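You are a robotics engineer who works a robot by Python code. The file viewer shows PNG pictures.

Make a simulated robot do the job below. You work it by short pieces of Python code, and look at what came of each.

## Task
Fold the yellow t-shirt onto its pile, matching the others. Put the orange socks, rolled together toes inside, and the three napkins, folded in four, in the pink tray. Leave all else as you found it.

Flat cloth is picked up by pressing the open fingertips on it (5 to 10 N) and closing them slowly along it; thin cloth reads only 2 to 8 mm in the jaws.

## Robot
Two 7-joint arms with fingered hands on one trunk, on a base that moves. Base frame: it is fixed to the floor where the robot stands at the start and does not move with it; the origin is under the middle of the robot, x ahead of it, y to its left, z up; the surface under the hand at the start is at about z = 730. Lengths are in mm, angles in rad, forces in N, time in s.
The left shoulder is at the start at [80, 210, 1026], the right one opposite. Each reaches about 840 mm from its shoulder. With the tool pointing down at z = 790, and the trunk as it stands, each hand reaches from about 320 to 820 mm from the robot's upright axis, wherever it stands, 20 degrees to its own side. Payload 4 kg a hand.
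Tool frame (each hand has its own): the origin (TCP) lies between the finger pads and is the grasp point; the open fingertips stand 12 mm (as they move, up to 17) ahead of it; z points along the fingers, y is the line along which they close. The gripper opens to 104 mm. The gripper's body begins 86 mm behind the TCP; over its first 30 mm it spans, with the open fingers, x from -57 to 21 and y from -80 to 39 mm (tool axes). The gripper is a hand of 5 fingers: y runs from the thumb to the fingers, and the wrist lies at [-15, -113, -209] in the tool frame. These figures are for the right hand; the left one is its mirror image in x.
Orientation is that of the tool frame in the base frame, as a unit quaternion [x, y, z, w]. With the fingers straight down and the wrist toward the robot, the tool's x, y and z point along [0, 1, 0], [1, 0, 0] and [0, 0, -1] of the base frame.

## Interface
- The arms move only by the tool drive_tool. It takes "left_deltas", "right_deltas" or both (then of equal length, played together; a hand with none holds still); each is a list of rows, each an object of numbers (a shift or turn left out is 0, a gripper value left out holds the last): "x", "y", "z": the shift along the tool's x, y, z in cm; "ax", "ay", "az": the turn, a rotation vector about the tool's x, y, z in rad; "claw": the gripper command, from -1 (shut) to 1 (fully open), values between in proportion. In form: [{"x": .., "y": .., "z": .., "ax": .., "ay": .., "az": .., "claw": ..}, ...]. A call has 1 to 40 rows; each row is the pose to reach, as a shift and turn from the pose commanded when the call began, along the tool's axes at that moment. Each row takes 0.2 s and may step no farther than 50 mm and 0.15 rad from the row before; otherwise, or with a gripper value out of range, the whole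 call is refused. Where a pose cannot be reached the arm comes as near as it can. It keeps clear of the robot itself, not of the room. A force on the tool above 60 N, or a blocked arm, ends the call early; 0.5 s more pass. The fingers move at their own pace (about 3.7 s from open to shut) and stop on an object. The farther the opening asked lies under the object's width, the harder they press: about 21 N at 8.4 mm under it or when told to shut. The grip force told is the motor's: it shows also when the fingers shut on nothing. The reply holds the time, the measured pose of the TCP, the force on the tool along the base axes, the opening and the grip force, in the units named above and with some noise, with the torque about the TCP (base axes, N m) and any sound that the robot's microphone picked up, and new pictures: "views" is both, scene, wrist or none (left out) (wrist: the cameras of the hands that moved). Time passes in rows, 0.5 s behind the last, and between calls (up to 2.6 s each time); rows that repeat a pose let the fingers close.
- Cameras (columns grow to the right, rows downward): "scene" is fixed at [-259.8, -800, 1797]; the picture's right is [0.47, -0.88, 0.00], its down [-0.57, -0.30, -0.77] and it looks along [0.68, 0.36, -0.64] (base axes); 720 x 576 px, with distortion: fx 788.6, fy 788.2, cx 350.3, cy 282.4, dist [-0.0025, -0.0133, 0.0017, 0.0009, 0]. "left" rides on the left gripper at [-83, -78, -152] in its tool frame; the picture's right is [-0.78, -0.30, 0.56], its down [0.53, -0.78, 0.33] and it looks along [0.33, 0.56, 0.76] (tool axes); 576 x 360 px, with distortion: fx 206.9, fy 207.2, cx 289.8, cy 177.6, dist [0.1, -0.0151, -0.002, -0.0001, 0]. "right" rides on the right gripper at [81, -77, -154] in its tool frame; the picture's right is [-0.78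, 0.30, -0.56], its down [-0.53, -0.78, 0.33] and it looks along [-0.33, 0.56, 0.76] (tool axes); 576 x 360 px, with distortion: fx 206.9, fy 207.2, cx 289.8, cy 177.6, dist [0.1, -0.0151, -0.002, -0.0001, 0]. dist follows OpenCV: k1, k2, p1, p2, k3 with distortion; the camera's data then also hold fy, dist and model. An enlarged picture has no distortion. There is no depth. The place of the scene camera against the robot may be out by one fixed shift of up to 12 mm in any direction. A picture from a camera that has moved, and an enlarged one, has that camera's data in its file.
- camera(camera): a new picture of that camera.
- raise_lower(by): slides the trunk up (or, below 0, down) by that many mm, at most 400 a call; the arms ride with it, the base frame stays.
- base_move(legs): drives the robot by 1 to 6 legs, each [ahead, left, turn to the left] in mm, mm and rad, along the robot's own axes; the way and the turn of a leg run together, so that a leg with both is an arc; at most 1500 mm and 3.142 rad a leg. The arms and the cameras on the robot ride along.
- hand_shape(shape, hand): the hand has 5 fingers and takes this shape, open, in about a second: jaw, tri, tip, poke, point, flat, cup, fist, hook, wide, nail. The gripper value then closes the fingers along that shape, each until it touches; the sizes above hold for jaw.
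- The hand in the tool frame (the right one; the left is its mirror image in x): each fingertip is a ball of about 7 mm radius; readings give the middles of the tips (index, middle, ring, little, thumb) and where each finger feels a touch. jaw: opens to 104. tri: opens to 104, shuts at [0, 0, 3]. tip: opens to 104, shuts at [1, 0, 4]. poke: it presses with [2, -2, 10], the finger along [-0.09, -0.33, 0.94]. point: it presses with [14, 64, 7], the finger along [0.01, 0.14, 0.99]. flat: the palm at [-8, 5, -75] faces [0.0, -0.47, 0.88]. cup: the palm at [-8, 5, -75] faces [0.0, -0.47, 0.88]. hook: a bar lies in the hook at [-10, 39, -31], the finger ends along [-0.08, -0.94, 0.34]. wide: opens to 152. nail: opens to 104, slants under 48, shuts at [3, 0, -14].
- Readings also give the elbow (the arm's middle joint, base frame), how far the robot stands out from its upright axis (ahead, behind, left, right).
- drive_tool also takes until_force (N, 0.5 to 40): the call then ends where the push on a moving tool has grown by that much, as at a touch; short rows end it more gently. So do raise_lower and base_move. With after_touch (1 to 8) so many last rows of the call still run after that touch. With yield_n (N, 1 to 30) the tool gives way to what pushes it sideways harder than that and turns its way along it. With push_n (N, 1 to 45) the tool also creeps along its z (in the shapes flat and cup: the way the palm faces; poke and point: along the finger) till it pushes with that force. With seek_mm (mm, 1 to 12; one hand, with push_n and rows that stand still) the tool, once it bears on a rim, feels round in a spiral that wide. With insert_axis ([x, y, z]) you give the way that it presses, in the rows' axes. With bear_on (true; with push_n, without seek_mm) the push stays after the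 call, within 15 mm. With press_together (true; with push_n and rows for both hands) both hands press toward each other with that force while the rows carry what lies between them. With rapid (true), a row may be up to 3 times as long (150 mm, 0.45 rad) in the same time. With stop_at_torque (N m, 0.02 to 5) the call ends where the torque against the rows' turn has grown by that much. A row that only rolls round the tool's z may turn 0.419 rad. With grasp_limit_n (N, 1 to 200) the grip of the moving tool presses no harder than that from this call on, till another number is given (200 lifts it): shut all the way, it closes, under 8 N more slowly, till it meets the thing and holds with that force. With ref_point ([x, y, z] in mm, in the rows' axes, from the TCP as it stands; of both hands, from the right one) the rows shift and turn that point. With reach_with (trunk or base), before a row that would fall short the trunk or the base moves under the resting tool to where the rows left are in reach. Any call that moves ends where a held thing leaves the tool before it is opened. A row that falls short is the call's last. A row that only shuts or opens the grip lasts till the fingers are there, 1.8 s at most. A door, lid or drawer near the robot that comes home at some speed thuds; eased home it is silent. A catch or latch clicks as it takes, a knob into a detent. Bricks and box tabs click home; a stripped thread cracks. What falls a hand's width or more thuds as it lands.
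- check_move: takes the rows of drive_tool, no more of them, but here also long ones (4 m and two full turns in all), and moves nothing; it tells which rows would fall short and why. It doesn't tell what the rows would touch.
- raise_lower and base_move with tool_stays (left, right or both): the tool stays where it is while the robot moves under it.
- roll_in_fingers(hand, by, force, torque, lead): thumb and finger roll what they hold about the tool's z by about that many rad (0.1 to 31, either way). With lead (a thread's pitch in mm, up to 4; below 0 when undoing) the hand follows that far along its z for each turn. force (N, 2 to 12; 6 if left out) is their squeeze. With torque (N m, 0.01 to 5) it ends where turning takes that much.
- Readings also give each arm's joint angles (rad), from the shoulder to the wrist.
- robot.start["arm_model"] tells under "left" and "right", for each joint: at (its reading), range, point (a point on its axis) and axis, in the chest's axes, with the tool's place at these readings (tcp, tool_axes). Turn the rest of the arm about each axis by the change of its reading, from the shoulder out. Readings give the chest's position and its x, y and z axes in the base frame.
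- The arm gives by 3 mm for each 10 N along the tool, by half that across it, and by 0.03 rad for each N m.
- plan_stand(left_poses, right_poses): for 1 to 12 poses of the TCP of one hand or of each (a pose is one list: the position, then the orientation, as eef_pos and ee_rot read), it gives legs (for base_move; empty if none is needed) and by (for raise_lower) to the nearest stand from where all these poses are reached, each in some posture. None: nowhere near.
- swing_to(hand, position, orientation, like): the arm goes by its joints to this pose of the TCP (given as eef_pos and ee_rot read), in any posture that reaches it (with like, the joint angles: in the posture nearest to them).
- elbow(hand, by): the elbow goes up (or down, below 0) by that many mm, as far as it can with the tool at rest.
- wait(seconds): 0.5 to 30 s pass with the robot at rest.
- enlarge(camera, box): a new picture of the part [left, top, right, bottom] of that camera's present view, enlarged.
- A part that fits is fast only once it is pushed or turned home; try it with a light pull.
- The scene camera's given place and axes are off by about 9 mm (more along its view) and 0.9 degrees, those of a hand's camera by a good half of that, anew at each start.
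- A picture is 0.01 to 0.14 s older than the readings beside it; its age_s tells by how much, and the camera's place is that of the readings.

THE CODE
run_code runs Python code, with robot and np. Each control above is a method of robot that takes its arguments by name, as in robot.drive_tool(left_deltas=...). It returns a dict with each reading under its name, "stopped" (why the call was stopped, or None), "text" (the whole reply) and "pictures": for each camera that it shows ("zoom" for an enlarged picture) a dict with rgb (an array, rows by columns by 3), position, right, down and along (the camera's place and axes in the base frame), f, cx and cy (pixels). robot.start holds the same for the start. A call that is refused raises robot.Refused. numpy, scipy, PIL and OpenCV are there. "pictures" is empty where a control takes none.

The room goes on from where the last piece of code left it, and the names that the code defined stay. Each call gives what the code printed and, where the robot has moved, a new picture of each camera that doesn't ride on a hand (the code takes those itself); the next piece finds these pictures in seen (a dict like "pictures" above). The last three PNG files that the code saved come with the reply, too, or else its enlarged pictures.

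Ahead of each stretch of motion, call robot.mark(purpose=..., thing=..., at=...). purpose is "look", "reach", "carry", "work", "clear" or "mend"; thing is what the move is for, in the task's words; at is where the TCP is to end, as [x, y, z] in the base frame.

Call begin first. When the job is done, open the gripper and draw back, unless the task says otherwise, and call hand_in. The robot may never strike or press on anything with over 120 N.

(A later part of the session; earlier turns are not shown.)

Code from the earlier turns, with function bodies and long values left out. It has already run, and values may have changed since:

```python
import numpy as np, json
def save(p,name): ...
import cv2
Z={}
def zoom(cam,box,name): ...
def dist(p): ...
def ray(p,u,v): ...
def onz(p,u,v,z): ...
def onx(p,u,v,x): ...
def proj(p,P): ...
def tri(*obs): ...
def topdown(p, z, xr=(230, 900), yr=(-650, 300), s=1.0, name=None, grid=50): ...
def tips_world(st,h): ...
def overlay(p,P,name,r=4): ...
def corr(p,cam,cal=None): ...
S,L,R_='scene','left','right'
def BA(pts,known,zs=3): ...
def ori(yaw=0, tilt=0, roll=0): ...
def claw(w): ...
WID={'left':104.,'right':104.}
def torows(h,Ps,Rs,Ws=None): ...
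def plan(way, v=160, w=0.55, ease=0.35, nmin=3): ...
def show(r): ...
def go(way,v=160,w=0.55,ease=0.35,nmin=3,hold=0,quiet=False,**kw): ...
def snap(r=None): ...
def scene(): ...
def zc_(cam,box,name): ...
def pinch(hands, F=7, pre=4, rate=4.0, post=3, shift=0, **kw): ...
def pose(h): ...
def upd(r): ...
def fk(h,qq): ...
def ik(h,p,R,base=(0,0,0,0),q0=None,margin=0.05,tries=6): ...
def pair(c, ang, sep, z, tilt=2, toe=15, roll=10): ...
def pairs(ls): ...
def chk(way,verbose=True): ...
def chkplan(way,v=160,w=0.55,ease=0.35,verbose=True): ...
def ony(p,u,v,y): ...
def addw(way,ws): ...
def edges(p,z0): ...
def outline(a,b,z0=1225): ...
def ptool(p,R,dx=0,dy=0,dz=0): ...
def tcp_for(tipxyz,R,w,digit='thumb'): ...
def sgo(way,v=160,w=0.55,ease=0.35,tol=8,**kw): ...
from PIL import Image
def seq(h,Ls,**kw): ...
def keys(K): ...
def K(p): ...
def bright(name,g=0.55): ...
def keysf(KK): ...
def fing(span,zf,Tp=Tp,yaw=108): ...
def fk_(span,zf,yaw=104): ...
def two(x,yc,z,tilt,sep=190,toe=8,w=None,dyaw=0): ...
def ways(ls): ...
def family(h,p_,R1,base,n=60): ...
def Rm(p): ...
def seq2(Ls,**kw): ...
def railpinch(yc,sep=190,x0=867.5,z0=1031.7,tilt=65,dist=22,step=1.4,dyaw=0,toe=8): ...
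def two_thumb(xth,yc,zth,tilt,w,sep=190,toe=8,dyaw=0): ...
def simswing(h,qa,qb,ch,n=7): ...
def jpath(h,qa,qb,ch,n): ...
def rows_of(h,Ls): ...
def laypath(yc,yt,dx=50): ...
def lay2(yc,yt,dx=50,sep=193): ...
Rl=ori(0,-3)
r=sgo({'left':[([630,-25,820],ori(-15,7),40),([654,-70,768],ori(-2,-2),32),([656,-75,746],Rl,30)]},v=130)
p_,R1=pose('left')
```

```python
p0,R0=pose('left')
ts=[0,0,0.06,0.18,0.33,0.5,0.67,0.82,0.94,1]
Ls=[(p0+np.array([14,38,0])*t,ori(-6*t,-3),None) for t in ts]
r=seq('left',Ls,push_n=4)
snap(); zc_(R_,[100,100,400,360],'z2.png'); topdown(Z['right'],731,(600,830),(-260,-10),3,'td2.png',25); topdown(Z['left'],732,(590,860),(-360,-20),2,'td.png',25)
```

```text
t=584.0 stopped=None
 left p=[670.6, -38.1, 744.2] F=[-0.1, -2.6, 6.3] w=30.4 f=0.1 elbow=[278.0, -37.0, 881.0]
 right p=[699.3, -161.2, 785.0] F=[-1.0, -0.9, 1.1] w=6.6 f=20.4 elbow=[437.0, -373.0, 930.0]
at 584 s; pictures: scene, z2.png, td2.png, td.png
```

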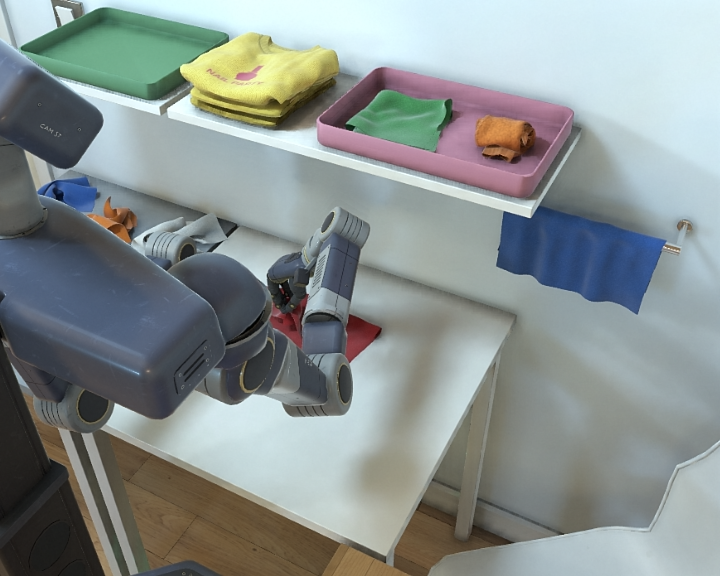

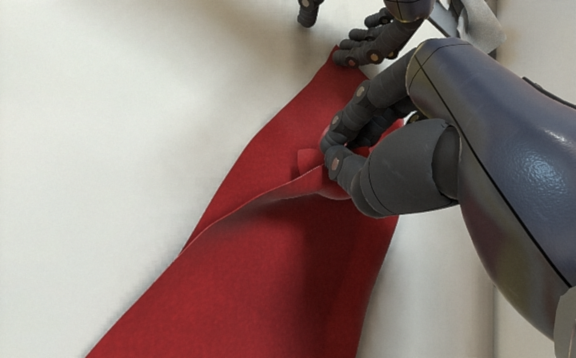

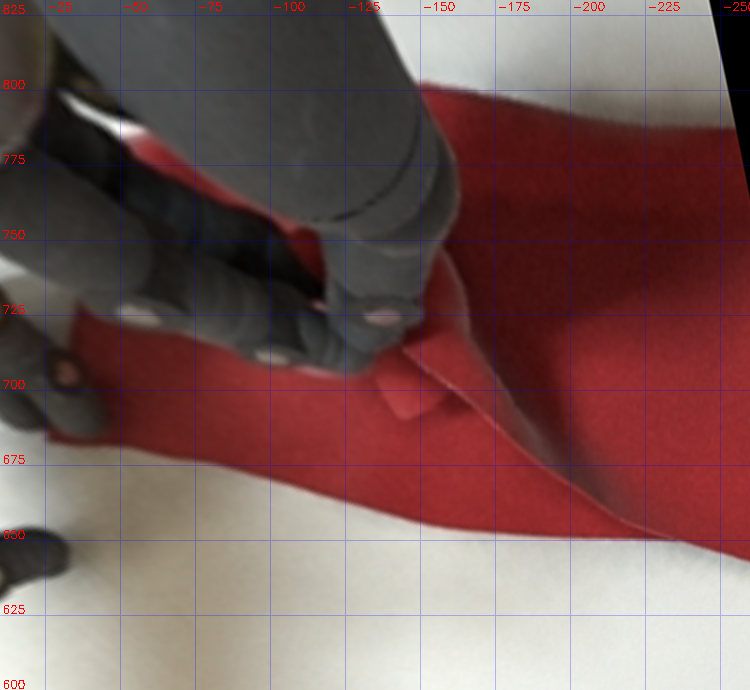

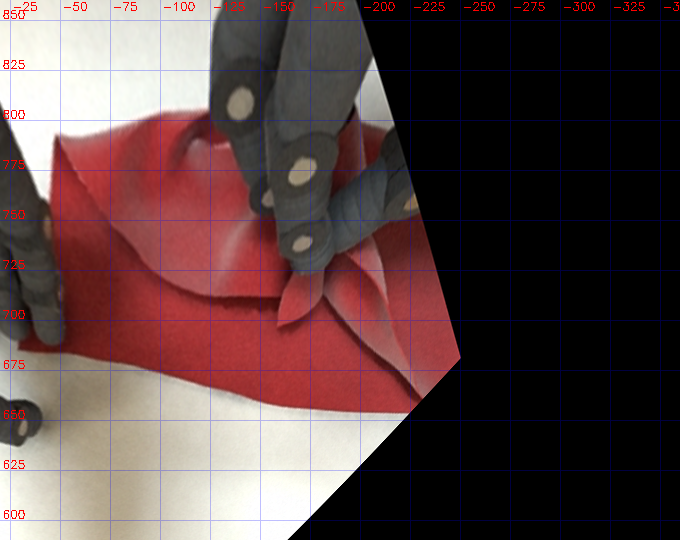

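```python
robot.mark(purpose="mend",thing="red napkin",at=[668,-146,744])
Rp=ori(82,0,1)
way={'left':[([668,-34,765],ori(-8,-1),32),([640,5,830],ori(-20,8),42),([610,40,875],ori(-30,15),50)],
     'right':[([712,-158,786],ori(88,0)),([690,-140,772],ori(84,0,1)),([669,-145,747],Rp)]}
r=sgo(way,v=110)
p_,R1=pose('right'); print([np.round(p_+R1.apply(t),1) for t in r['right_fingertips']])
snap(); zc_(R_,[200,130,400,330],'z2.png'); zc_(L,[310,80,460,210],'z1.png'); topdown(Z['left'],732,(590,860),(-360,0),2,'td.png',25)
```

```text
t=587.1 stopped=None
 left p=[609.3, 40.7, 874.9] F=[0.5, -0.4, -0.6] w=48.8 f=0.0 elbow=[270.0, 7.0, 869.0]
 right p=[669.0, -144.2, 746.8] F=[-0.7, -0.9, 2.1] w=6.6 f=20.5 elbow=[391.0, -371.0, 900.0]
[array([ 664.5, -134.6,  744.1]), array([ 681.8, -135.1,  744.2]), array([ 697.4, -142.2,  747.1]), array([ 711.9, -140.8,  759.3]), array([ 668.4, -142. ,  748.2])]
at 587 s; pictures: scene, z2.png, z1.png, td.png
```

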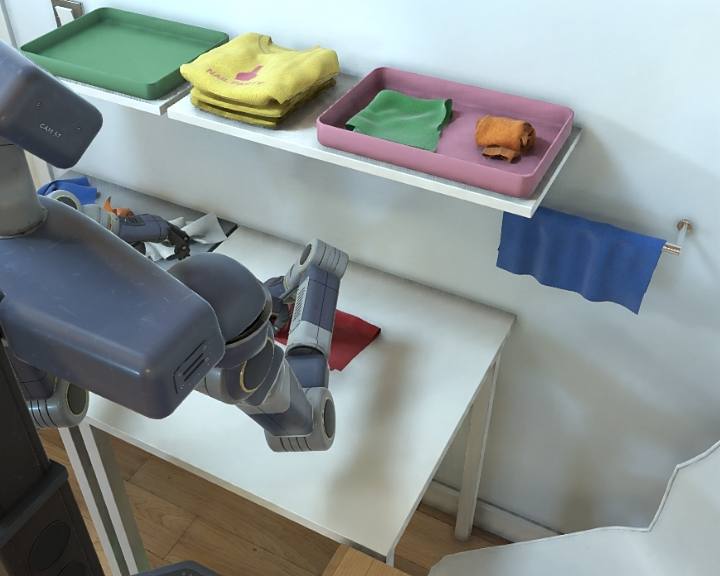

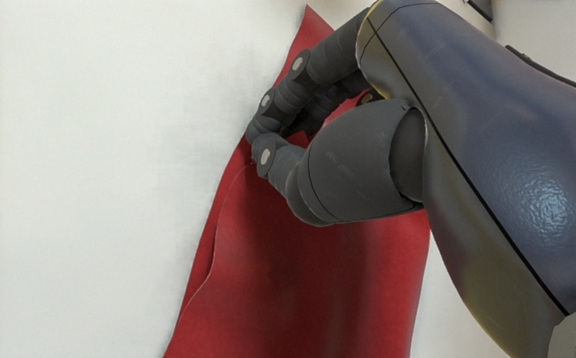

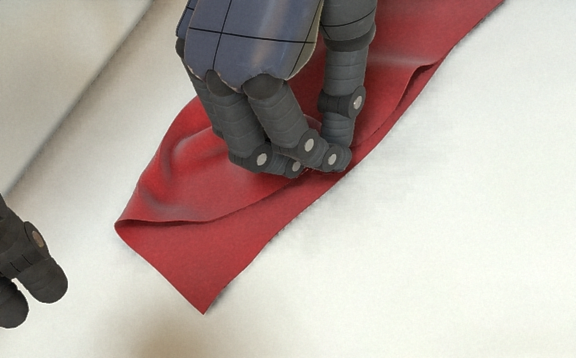

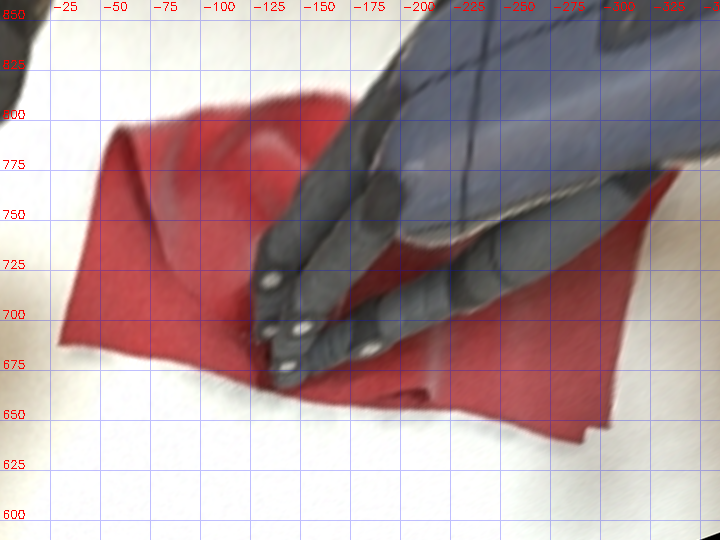

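```python
p0,R0=pose('right')
Ls=[(p0,R0,None),(p0,R0,None)]
n=16
for i in range(1,n+1):
    w_=5.2*i+3
    Ls.append((p0+R0.apply([0,w_/2+2*min(1,i/3),0]),R0,w_))
Ls.append(Ls[-1])
r=seq('right',Ls,push_n=4)
p_,R1=pose('right'); print([np.round(p_+R1.apply(t),1) for t in r['right_fingertips']])
snap(); zc_(R_,[200,100,400,330],'z2.png'); zc_(L,[310,80,460,210],'z1.png'); topdown(Z['left'],732,(590,860),(-360,0),2,'td.png',25)
```

```text
t=591.4 stopped=None
 left p=[609.0, 40.9, 875.0] F=[0.7, -0.5, -0.6] w=48.8 f=0.0 elbow=[270.0, 8.0, 869.0]
 right p=[676.0, -99.5, 742.9] F=[-0.9, 0.6, 5.4] w=86.7 f=4.9 elbow=[408.0, -354.0, 909.0]
[array([676.6, -53. , 735.5]), array([693.5, -48. , 736.7]), array([709.8, -56.8, 741.2]), array([723.7, -57.4, 754.9]), array([ 669.5, -146.6,  735.7])]
at 592 s; pictures: scene, z2.png, z1.png, td.png
```

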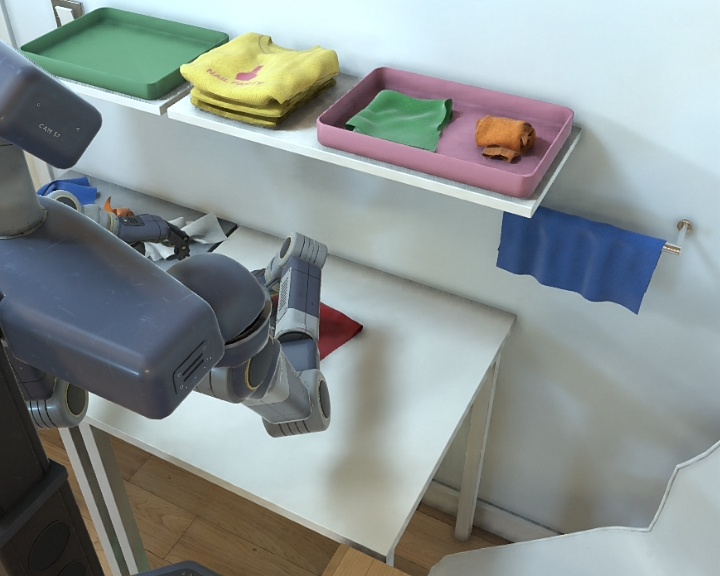

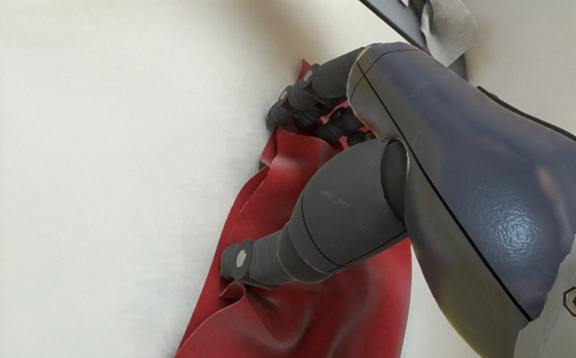

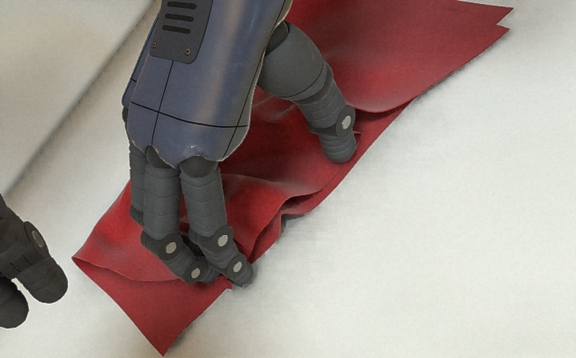

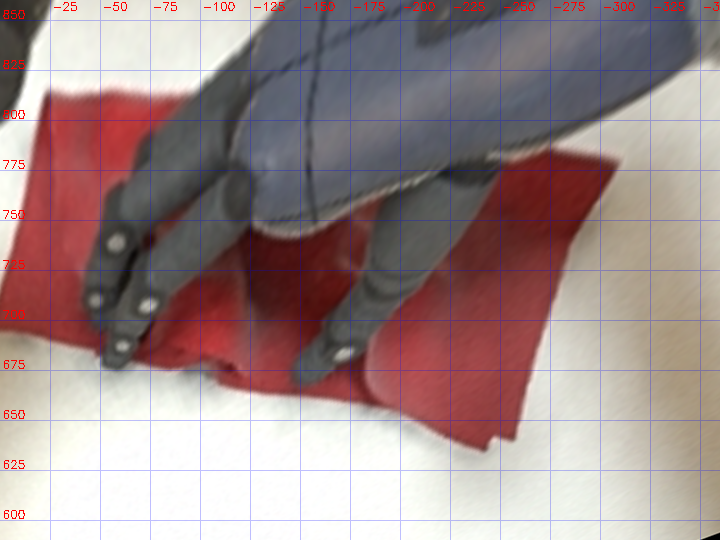

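```python
robot.mark(purpose="mend",thing="red napkin",at=[690,-120,810])
r=sgo({'right':[([676,-100,765],ori(82,0,1),84),([690,-125,812],ori(82,0,0),70)]},v=90)
snap(); zc_(R_,[130,120,400,360],'z2.png'); zc_(L,[300,80,480,230],'z1.png'); topdown(Z['left'],732,(590,860),(-330,30),2,'td.png',25)
```

```text
t=593.5 stopped=None
 left p=[609.5, 40.8, 875.1] F=[0.8, -1.1, -1.1] w=48.8 f=0.1 elbow=[270.0, 7.0, 869.0]
 right p=[689.1, -125.0, 812.0] F=[0.4, 0.1, 0.7] w=70.4 f=0.1 elbow=[430.0, -361.0, 925.0]
at 593 s; pictures: scene, z2.png, z1.png, td.png
```

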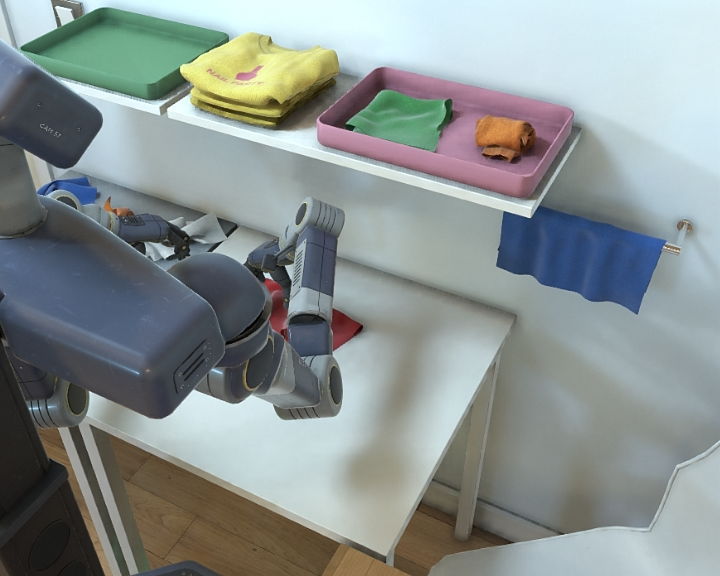

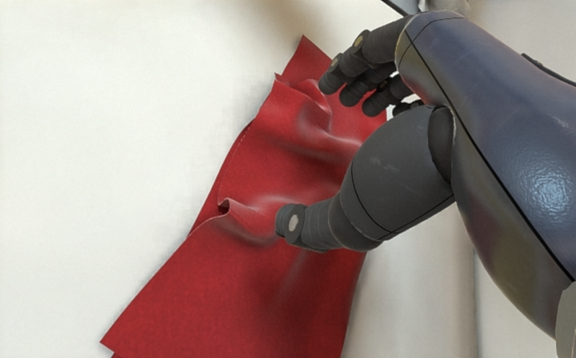

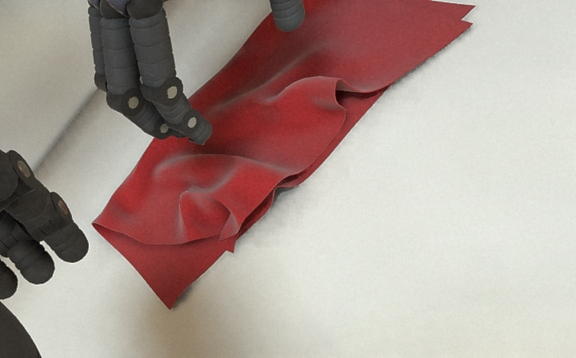

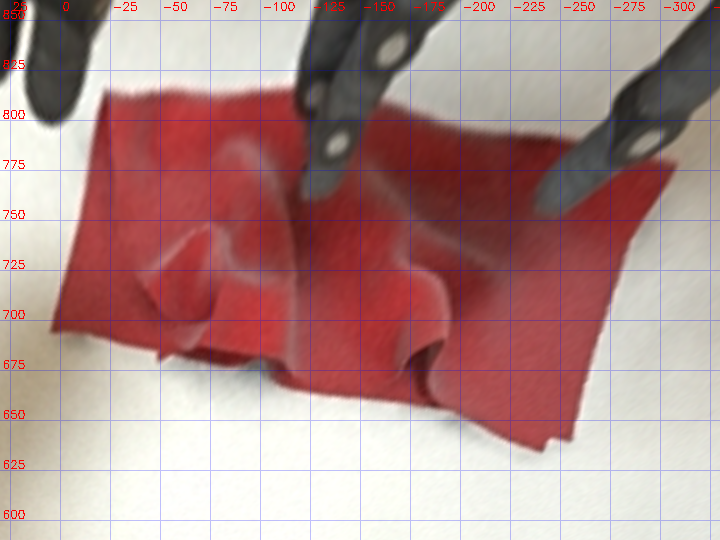

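```python
zc_(L,[335,125,405,185],'z1.png'); bright('z1.png',1.4); zc_(R_,[245,130,315,200],'z2.png'); bright('z2.png',1.4); topdown(Z['right'],731,(600,830),(-310,30),2.4,'td2.png',25)
```

```text
at 593 s; pictures: z1.png, z2.png, td2.png
```

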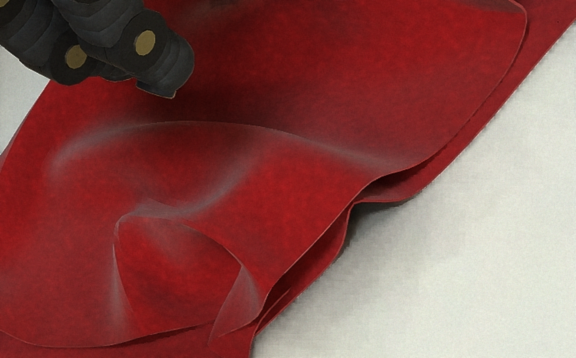

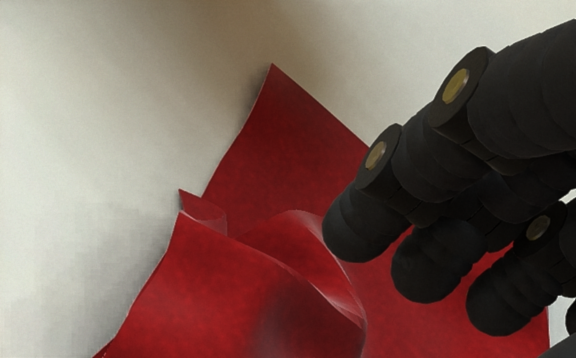

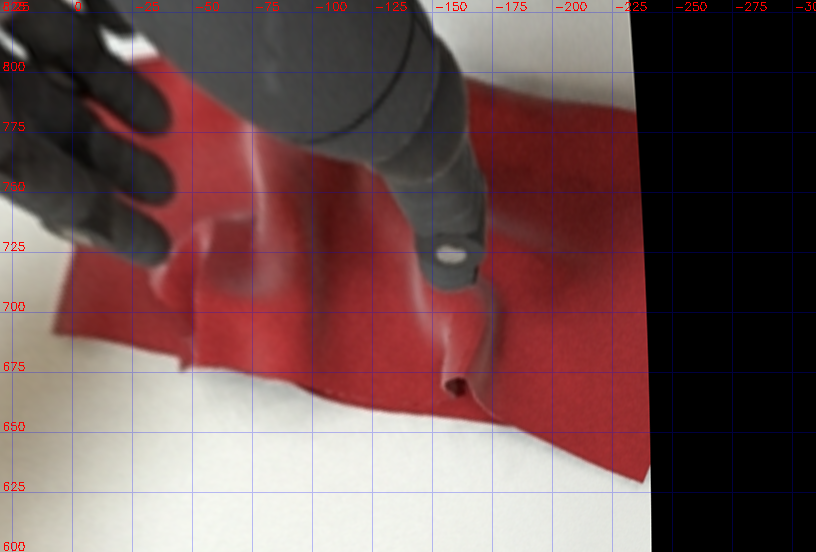

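```python
robot.mark(purpose="mend",thing="red napkin",at=[650,-252,743])
Rr=ori(80,-3,0); Rl=ori(-8,-5,-5)
def tcp_tip(tip,R,off): return np.array(tip,float)-R.apply(off)
pr_=tcp_tip([643,-229,743],Rr,[6,22,4]); pl_=tcp_tip([684,-47,744],Rl,[-6,20,4])
print(pr_,pl_)
way={'right':[([670,-190,795],ori(81,-1),45),(pr_+[0,0,18],Rr,30),(pr_,Rr,29)],
     'left':[([640,5,815],ori(-18,5,-2),35),(pl_+[0,14,14],Rl,25),(pl_,Rl,25)]}
r=sgo(way,v=100)
for h in ('left','right'):
    p_,R1=pose(h); print([np.round(p_+R1.apply(t),1) for t in r[h+'_fingertips']])
snap(); zc_(L,[240,140,380,270],'z1.png'); zc_(R_,[200,60,380,280],'z2.png')
```

```text
[ 645.13 -251.47  748.15] [665.44 -38.71 750.23]
t=596.2 stopped=None
 left p=[665.9, -39.4, 750.4] F=[0.1, -0.5, -0.7] w=26.0 f=0.0 elbow=[282.0, -43.0, 884.0]
 right p=[645.5, -252.2, 748.0] F=[0.3, -0.3, 1.3] w=31.5 f=0.1 elbow=[353.0, -395.0, 885.0]
[array([683. , -47.6, 744.5]), array([686.4, -30.8, 745.3]), array([689.8, -14. , 750.9]), array([695.3,  -1.3, 764. ]), array([646. , -36.7, 748.5])]
[array([ 643.7, -230.3,  742.6]), array([ 659.5, -232.7,  743. ]), array([ 676.6, -235.4,  746.7]), array([ 692.1, -235.4,  758.6]), array([ 641.5, -275.6,  745.6])]
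at 596 s; pictures: scene, r.png, z1.png, z2.png
```

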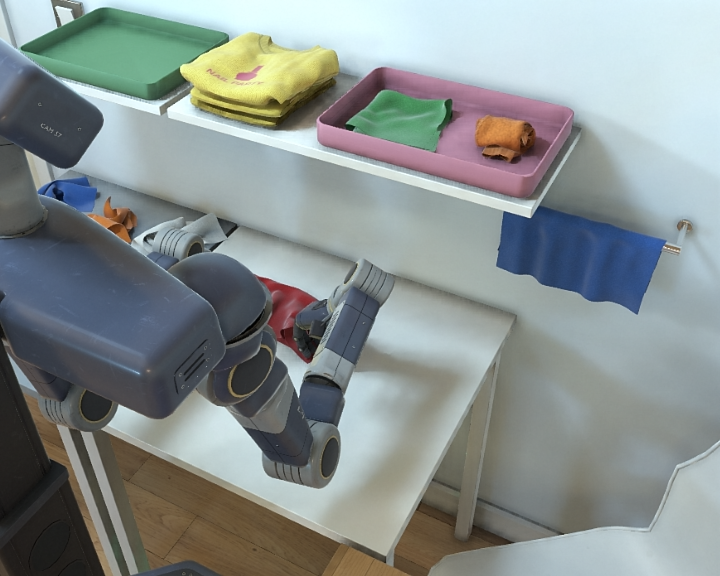

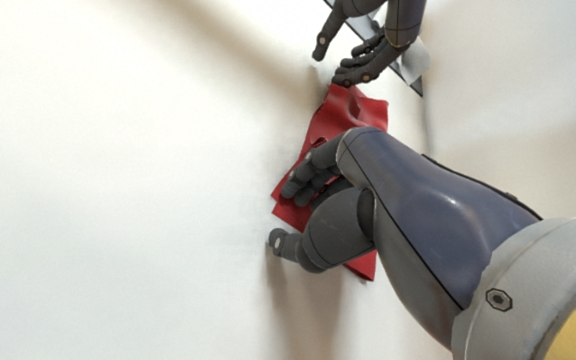

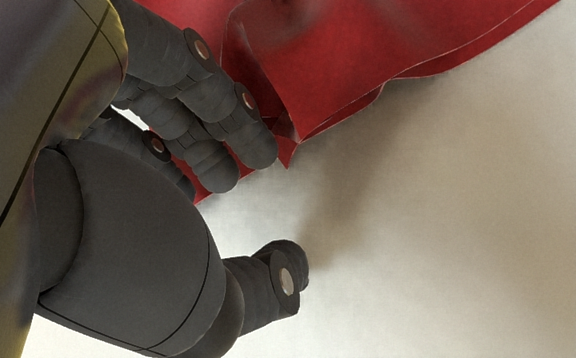

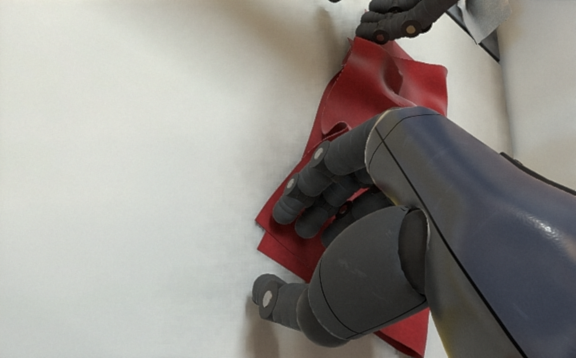

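```python
zc_(L,[285,170,335,215],'z1.png'); bright('z1.png',1.8)
p=Z['z1.png']
im=np.array(Image.open('z1.png')).copy()
for x in range(670,715,10):
    for y in range(-70,-30,10):
        u,v=proj(p,[x,y,732])[0]; cv2.circle(im,(int(u),int(v)),3,(0,255,0),-1); cv2.putText(im,f'{x},{y}',(int(u)+3,int(v)),0,0.35,(255,255,0),1)
Image.fromarray(im).save('z1.png')
```

```text
at 596 s; pictures: z1.png
```

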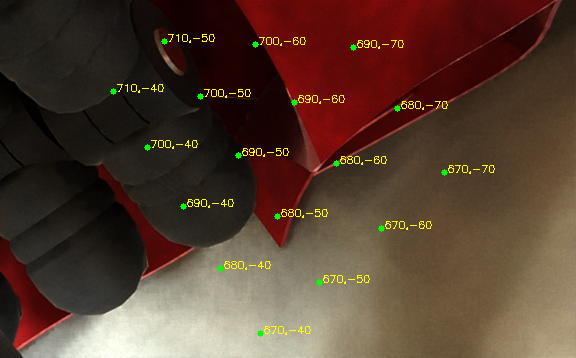

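```python
r=upd(robot.drive_tool(right_deltas=[dict(x=0.)]*4,push_n=8,bear_on=True)); show(r)
Rl=ori(-8,-5,-10)
a=tcp_tip([687,-53,741.5],Rl,[-6,20.5,4])
robot.mark(purpose="mend",thing="red napkin",at=list(a+[15,64,0]))
r=seq('left',[(a+[-1,2,2],ori(-8,-5,-8),None),(a,Rl,None)])
p0,R0=pose('left')
ts=[0,0,0.03,0.09,0.17,0.26,0.35,0.44,0.53,0.62,0.71,0.8,0.88,0.95,1]
r=seq('left',[(p0+np.array([15,62,0])*t,Rl,None) for t in ts],push_n=3.5)
snap(); zc_(L,[240,100,440,280],'z1.png'); topdown(Z['right'],731,(600,830),(-310,50),2.2,'td2.png',25)
```

```text
t=597.5 stopped=None
 left p=[665.5, -39.6, 749.9] F=[-0.3, -2.0, -0.7] w=26.6 f=0.0 elbow=[282.0, -43.0, 884.0]
 right p=[646.0, -251.8, 744.1] F=[0.3, 0.3, 7.6] w=29.7 f=0.1 elbow=[352.0, -395.0, 884.0]
t=599.0 stopped=None
 left p=[668.4, -44.4, 748.7] F=[0.2, -2.4, -0.7] w=26.6 f=0.0 elbow=[281.0, -46.0, 885.0]
 right p=[645.7, -251.5, 743.9] F=[-0.2, -0.4, 9.1] w=29.7 f=0.1 elbow=[351.0, -395.0, 884.0]
t=602.5 stopped=None
 left p=[683.3, 17.7, 745.6] F=[-0.3, -3.2, 0.5] w=26.8 f=0.0 elbow=[299.0, -38.0, 884.0]
 right p=[645.9, -251.8, 744.4] F=[0.4, 0.0, 9.0] w=28.6 f=0.1 elbow=[352.0, -395.0, 884.0]
at 602 s; pictures: scene, r.png, z1.png, td2.png
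```

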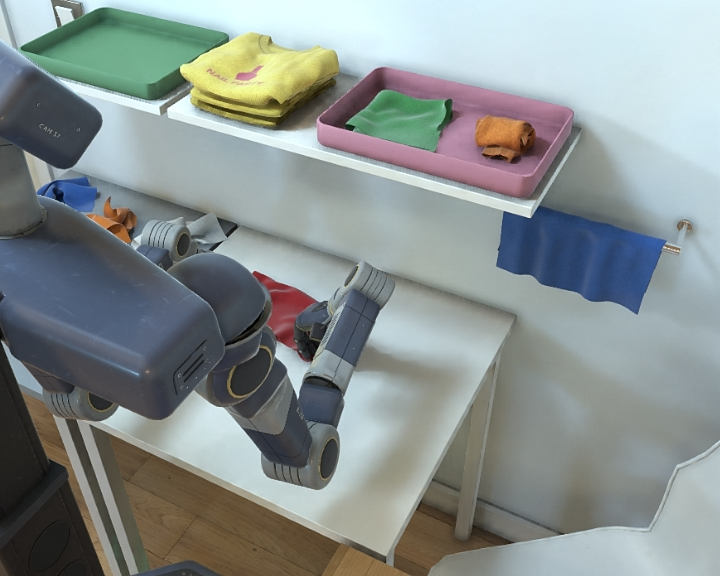

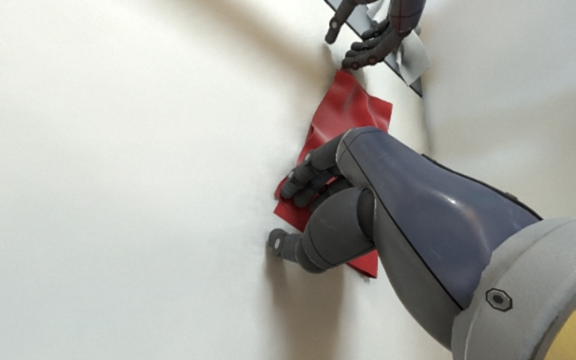

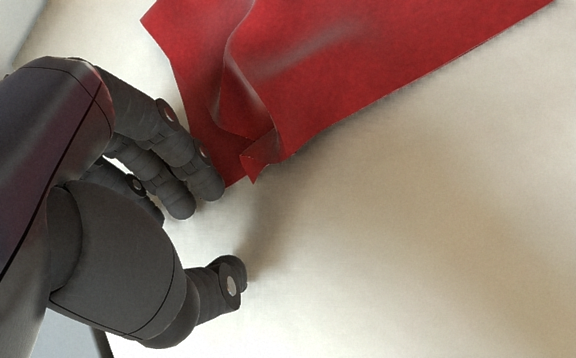

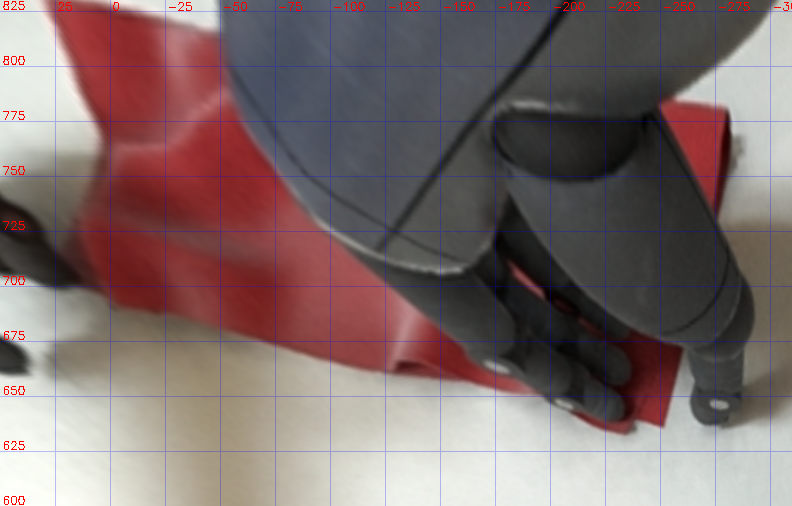

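```python
zc_(L,[275,140,345,205],'z1.png'); bright('z1.png',1.4)
p=Z['z1.png']
im=np.array(Image.open('z1.png')).copy()
for x in range(680,760,15):
    for y in range(-45,30,15):
        u,v=proj(p,[x,y,732])[0]; cv2.circle(im,(int(u),int(v)),2,(0,255,0),-1); cv2.putText(im,f'{x},{y}',(int(u)+3,int(v)),0,0.33,(255,255,0),1)
Image.fromarray(im).save('z1.png')
topdown(Z['left'],732,(600,860),(-280,50),2.2,'td.png',25); zc_(R_,[290,50,410,170],'z2.png')
```

```text
at 602 s; pictures: z1.png, td.png, z2.png
```

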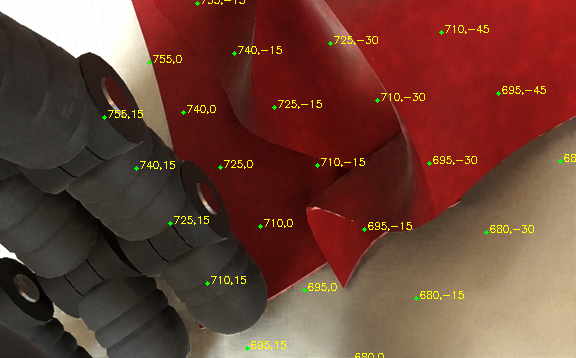

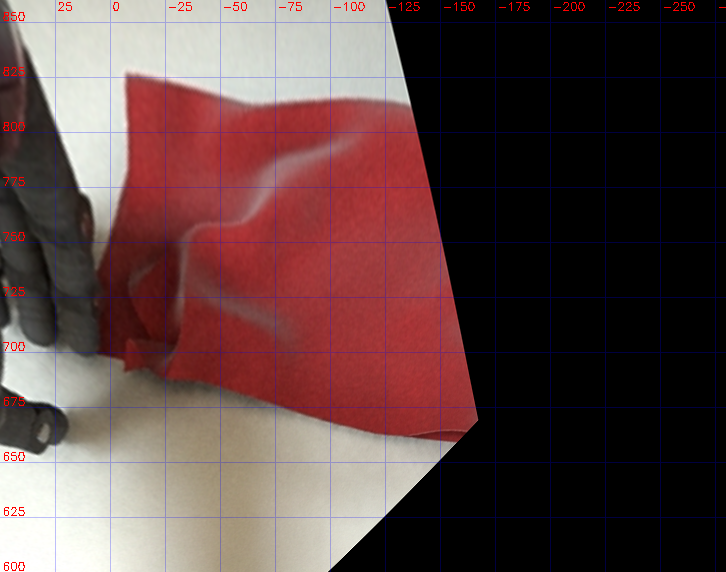

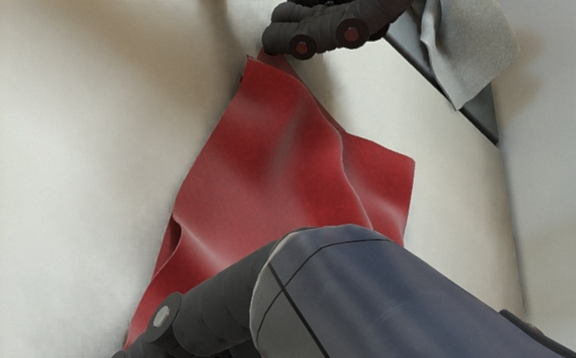

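```python
robot.mark(purpose="mend",thing="red napkin",at=[641,-268,744])
r=upd(robot.drive_tool(left_deltas=[dict(x=0.)]*4,push_n=9,bear_on=True)); show(r)
p0,R0=pose('right')
r=seq('right',[(p0+np.array([-3,-17,0])*t,R0,None) for t in (0,0.15,0.35,0.55,0.75,0.92,1)],push_n=5)
snap(); zc_(R_,[230,50,420,300],'z2.png'); topdown(Z['right'],731,(600,830),(-310,50),2.2,'td2.png',25); topdown(Z['left'],732,(600,860),(-280,50),2.2,'td.png',25)
```

```text
t=603.6 stopped=None
 left p=[684.2, 17.3, 745.4] F=[0.7, -4.4, 7.6] w=25.7 f=0.0 elbow=[298.0, -37.0, 884.0]
 right p=[645.7, -252.0, 743.7] F=[0.8, 0.2, 7.6] w=31.7 f=0.0 elbow=[351.0, -395.0, 884.0]
t=605.3 stopped=None
 left p=[683.9, 17.8, 745.6] F=[-0.6, -3.6, 8.4] w=25.7 f=0.0 elbow=[298.0, -37.0, 884.0]
 right p=[642.2, -269.1, 744.1] F=[-0.6, 0.8, 3.5] w=31.0 f=0.0 elbow=[347.0, -398.0, 883.0]
at 605 s; pictures: scene, z2.png, td2.png, td.png
```

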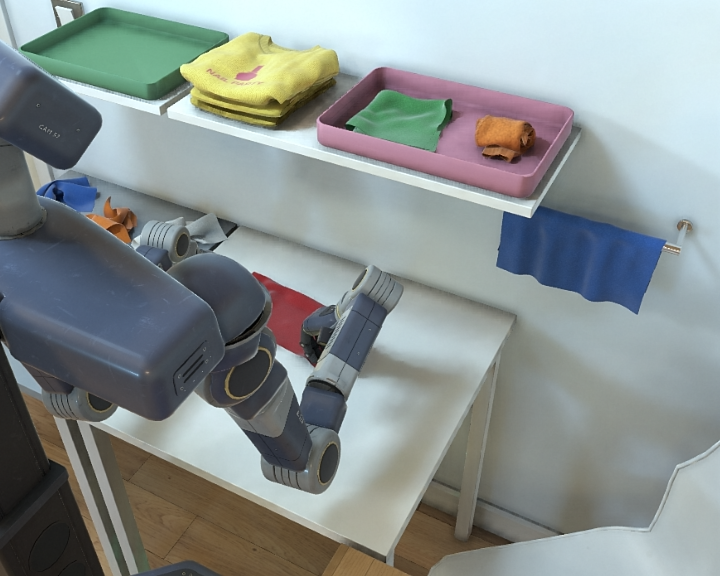

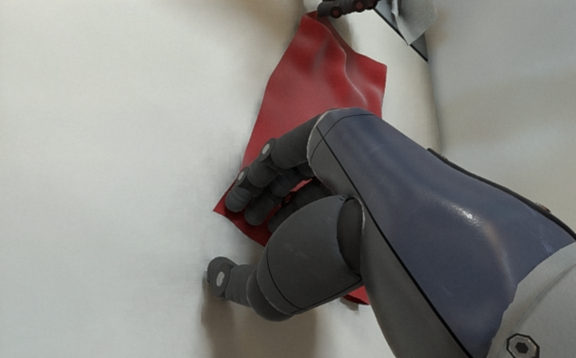

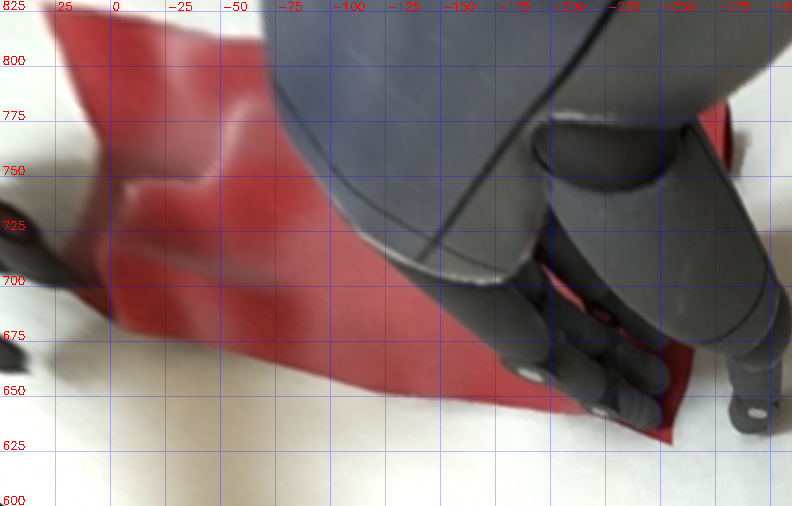

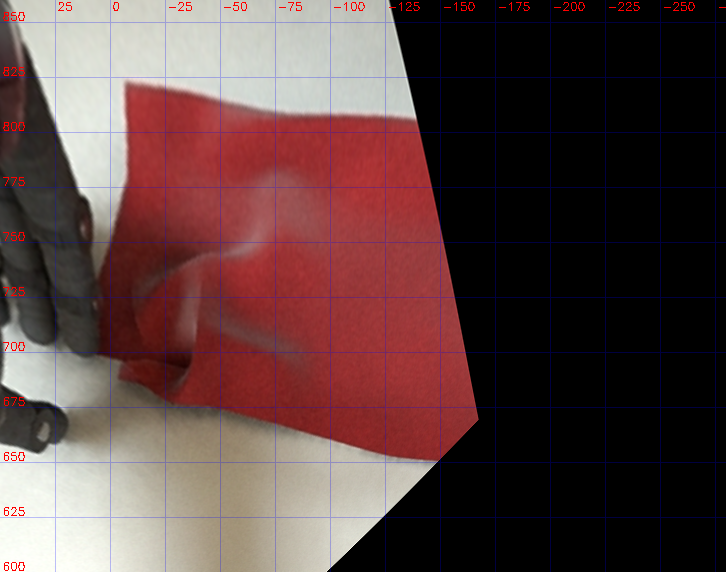

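```python
zc_(L,[275,135,355,210],'z1.png'); bright('z1.png',1.5)
p=Z['z1.png']
im=np.array(Image.open('z1.png')).copy()
for x in range(680,775,15):
    for y in range(-60,30,15):
        u,v=proj(p,[x,y,732])[0]; cv2.circle(im,(int(u),int(v)),2,(0,255,0),-1); cv2.putText(im,f'{x},{y}',(int(u)+3,int(v)),0,0.3,(255,255,0),1)
Image.fromarray(im).save('z1b.png')
zc_(R_,[320,45,400,125],'z2.png'); bright('z2.png',1.4)
```

```text
at 605 s; pictures: z1.png, z1b.png, z2.png
```

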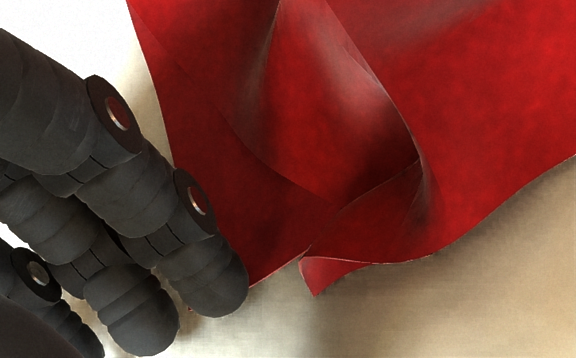

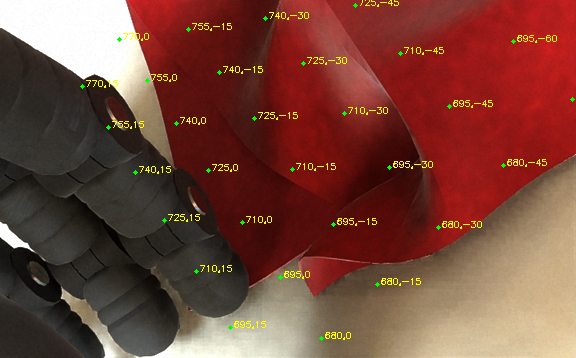

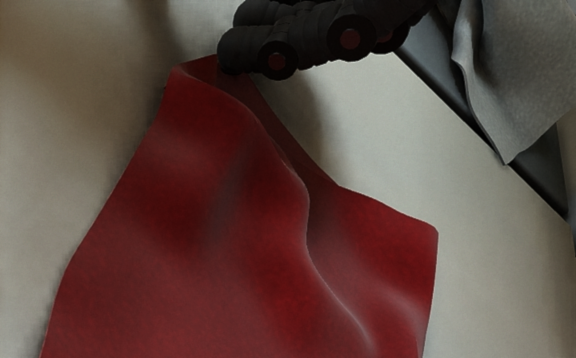

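```python
robot.mark(purpose="reach",thing="red napkin",at=[735,-137,745])
Rp=ori(76,0,0)
way={'left':[([682,22,768],ori(-10,-2,-8),28),([645,45,835],ori(-22,8,-3),42),([605,50,885],ori(-30,15),50)],
     'right':[([644,-266,768],ori(80,-2),34),([690,-200,790],ori(78,0),52),([733,-138,775],Rp,60)]}
r=sgo(way,v=120)
snap(); topdown(Z['left'],732,(600,860),(-300,50),2.2,'td.png',25); topdown(Z['right'],731,(600,860),(-300,50),2.2,'td2.png',25); zc_(L,[300,100,480,260],'z1.png')
```

```text
t=608.4 stopped=None
 left p=[605.5, 50.4, 883.5] F=[0.1, -2.1, -0.5] w=49.3 f=0.1 elbow=[284.0, 3.0, 871.0]
 right p=[733.7, -137.8, 772.6] F=[-1.2, -0.8, 1.1] w=58.7 f=0.0 elbow=[441.0, -358.0, 933.0]
at 608 s; pictures: scene, td.png, td2.png, z1.png
```

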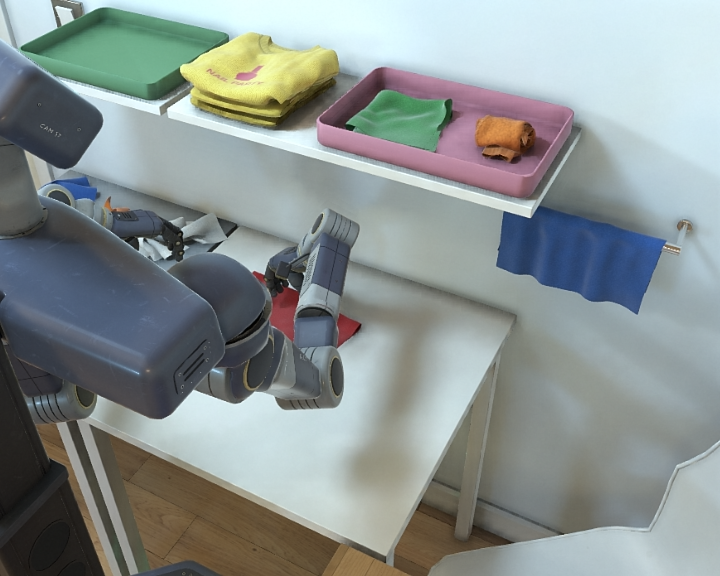

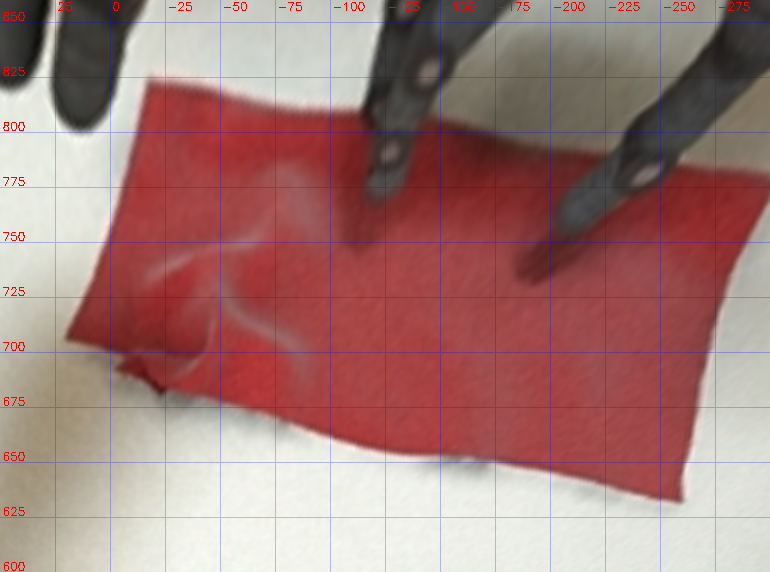

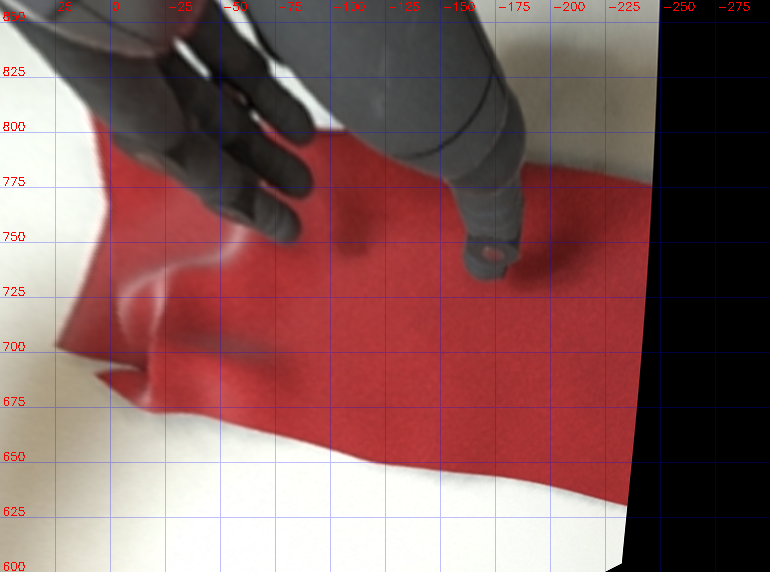

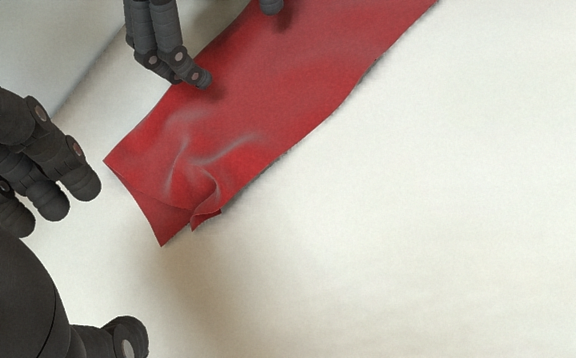

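```python
Rp=ori(77,0.5,0)
r=sgo({'right':[([730,-136,747],Rp,62)]},v=70)
robot.mark(purpose="work",thing="red napkin",at=[730,-136,742])
WID['right']=62.
r=pinch(['right'],F=8,pre=3,rate=4.2,post=2)
print('\n'.join(l for l in r['text'].split('\n') if 'right_finger' in l))
snap(); zc_(R_,[170,120,400,340],'z2.png'); zc_(L,[300,80,480,240],'z1.png')
```

```text
t=609.5 stopped=None
 left p=[605.6, 50.5, 883.6] F=[-0.2, -2.1, -0.4] w=49.3 f=0.1 elbow=[284.0, 3.0, 871.0]
 right p=[729.2, -135.5, 746.9] F=[-1.8, 1.3, 0.8] w=60.3 f=0.0 elbow=[437.0, -356.0, 929.0]
t=614.6 stopped=None
 left p=[605.7, 50.7, 883.7] F=[0.2, -1.5, -2.0] w=49.3 f=0.1 elbow=[285.0, 2.0, 871.0]
 right p=[731.5, -135.2, 742.1] F=[-0.4, -0.3, 9.5] w=9.7 f=20.6 elbow=[437.0, -355.0, 929.0]
right_finger_force: 20.6
right_fingertips: [[6.9, 12.4, 3.3], [-11.0, 12.3, 2.9], [-27.9, 8.5, 0.2], [-43.3, 9.8, -11.4], [2.3, -2.8, 0.2]]
at 615 s; pictures: scene, r.png, z2.png, z1.png
```

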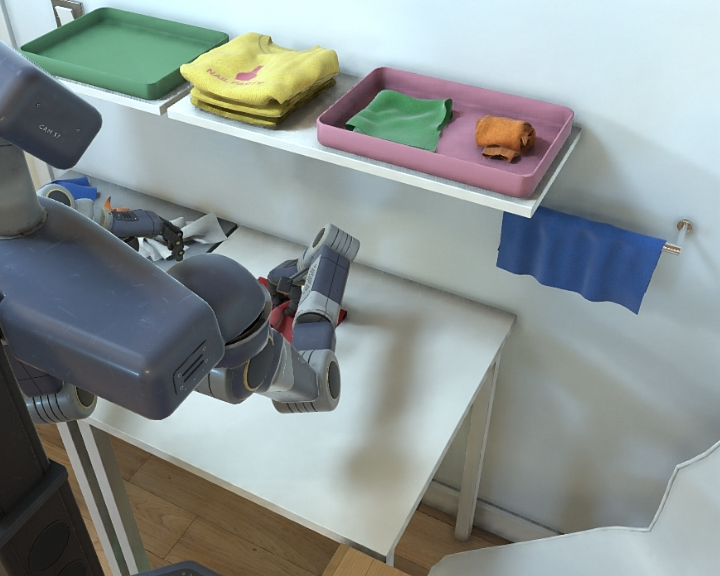

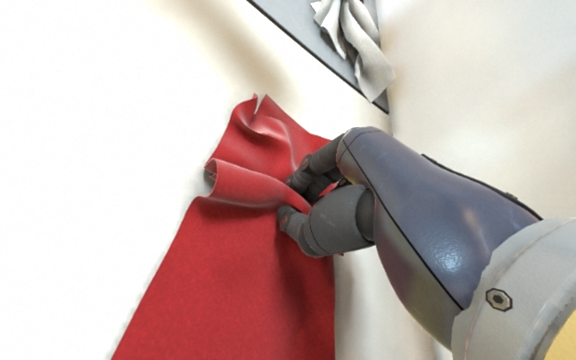

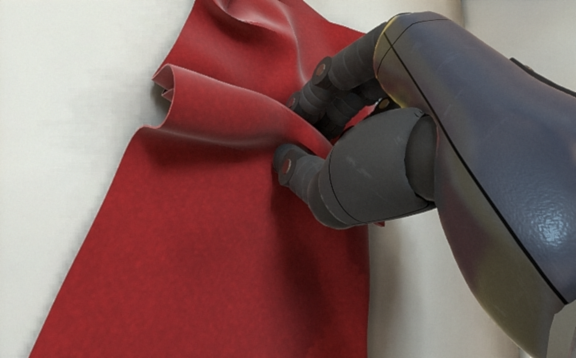

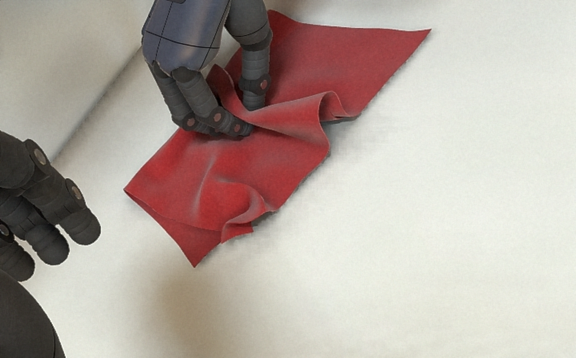

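```python
robot.mark(purpose="carry",thing="red napkin",at=[615,-300,890])
r=sgo({'right':[([731,-136,790],ori(78,0)),([724,-142,852],ori(80,0)),([670,-200,868],ori(85,0)),([612,-260,890],ori(90,0))]},v=110)
print(r['right_joint angles'])
snap(); zc_(R_,[170,120,400,340],'z2.png'); zc_(S,[230,260,380,400],'z3.png'); zc_(L,[380,0,576,160],'z1.png')
```

```text
t=618.0 stopped=None
 left p=[605.9, 50.3, 883.4] F=[0.0, -1.3, -2.1] w=49.3 f=0.0 elbow=[284.0, 3.0, 871.0]
 right p=[611.4, -261.0, 890.3] F=[-0.1, 0.4, -0.2] w=3.7 f=21.0 elbow=[398.0, -423.0, 911.0]
[0.339, 0.625, -0.421, 1.63, 0.991, -1.958, -1.042]
at 619 s; pictures: scene, z2.png, z3.png, z1.png
```

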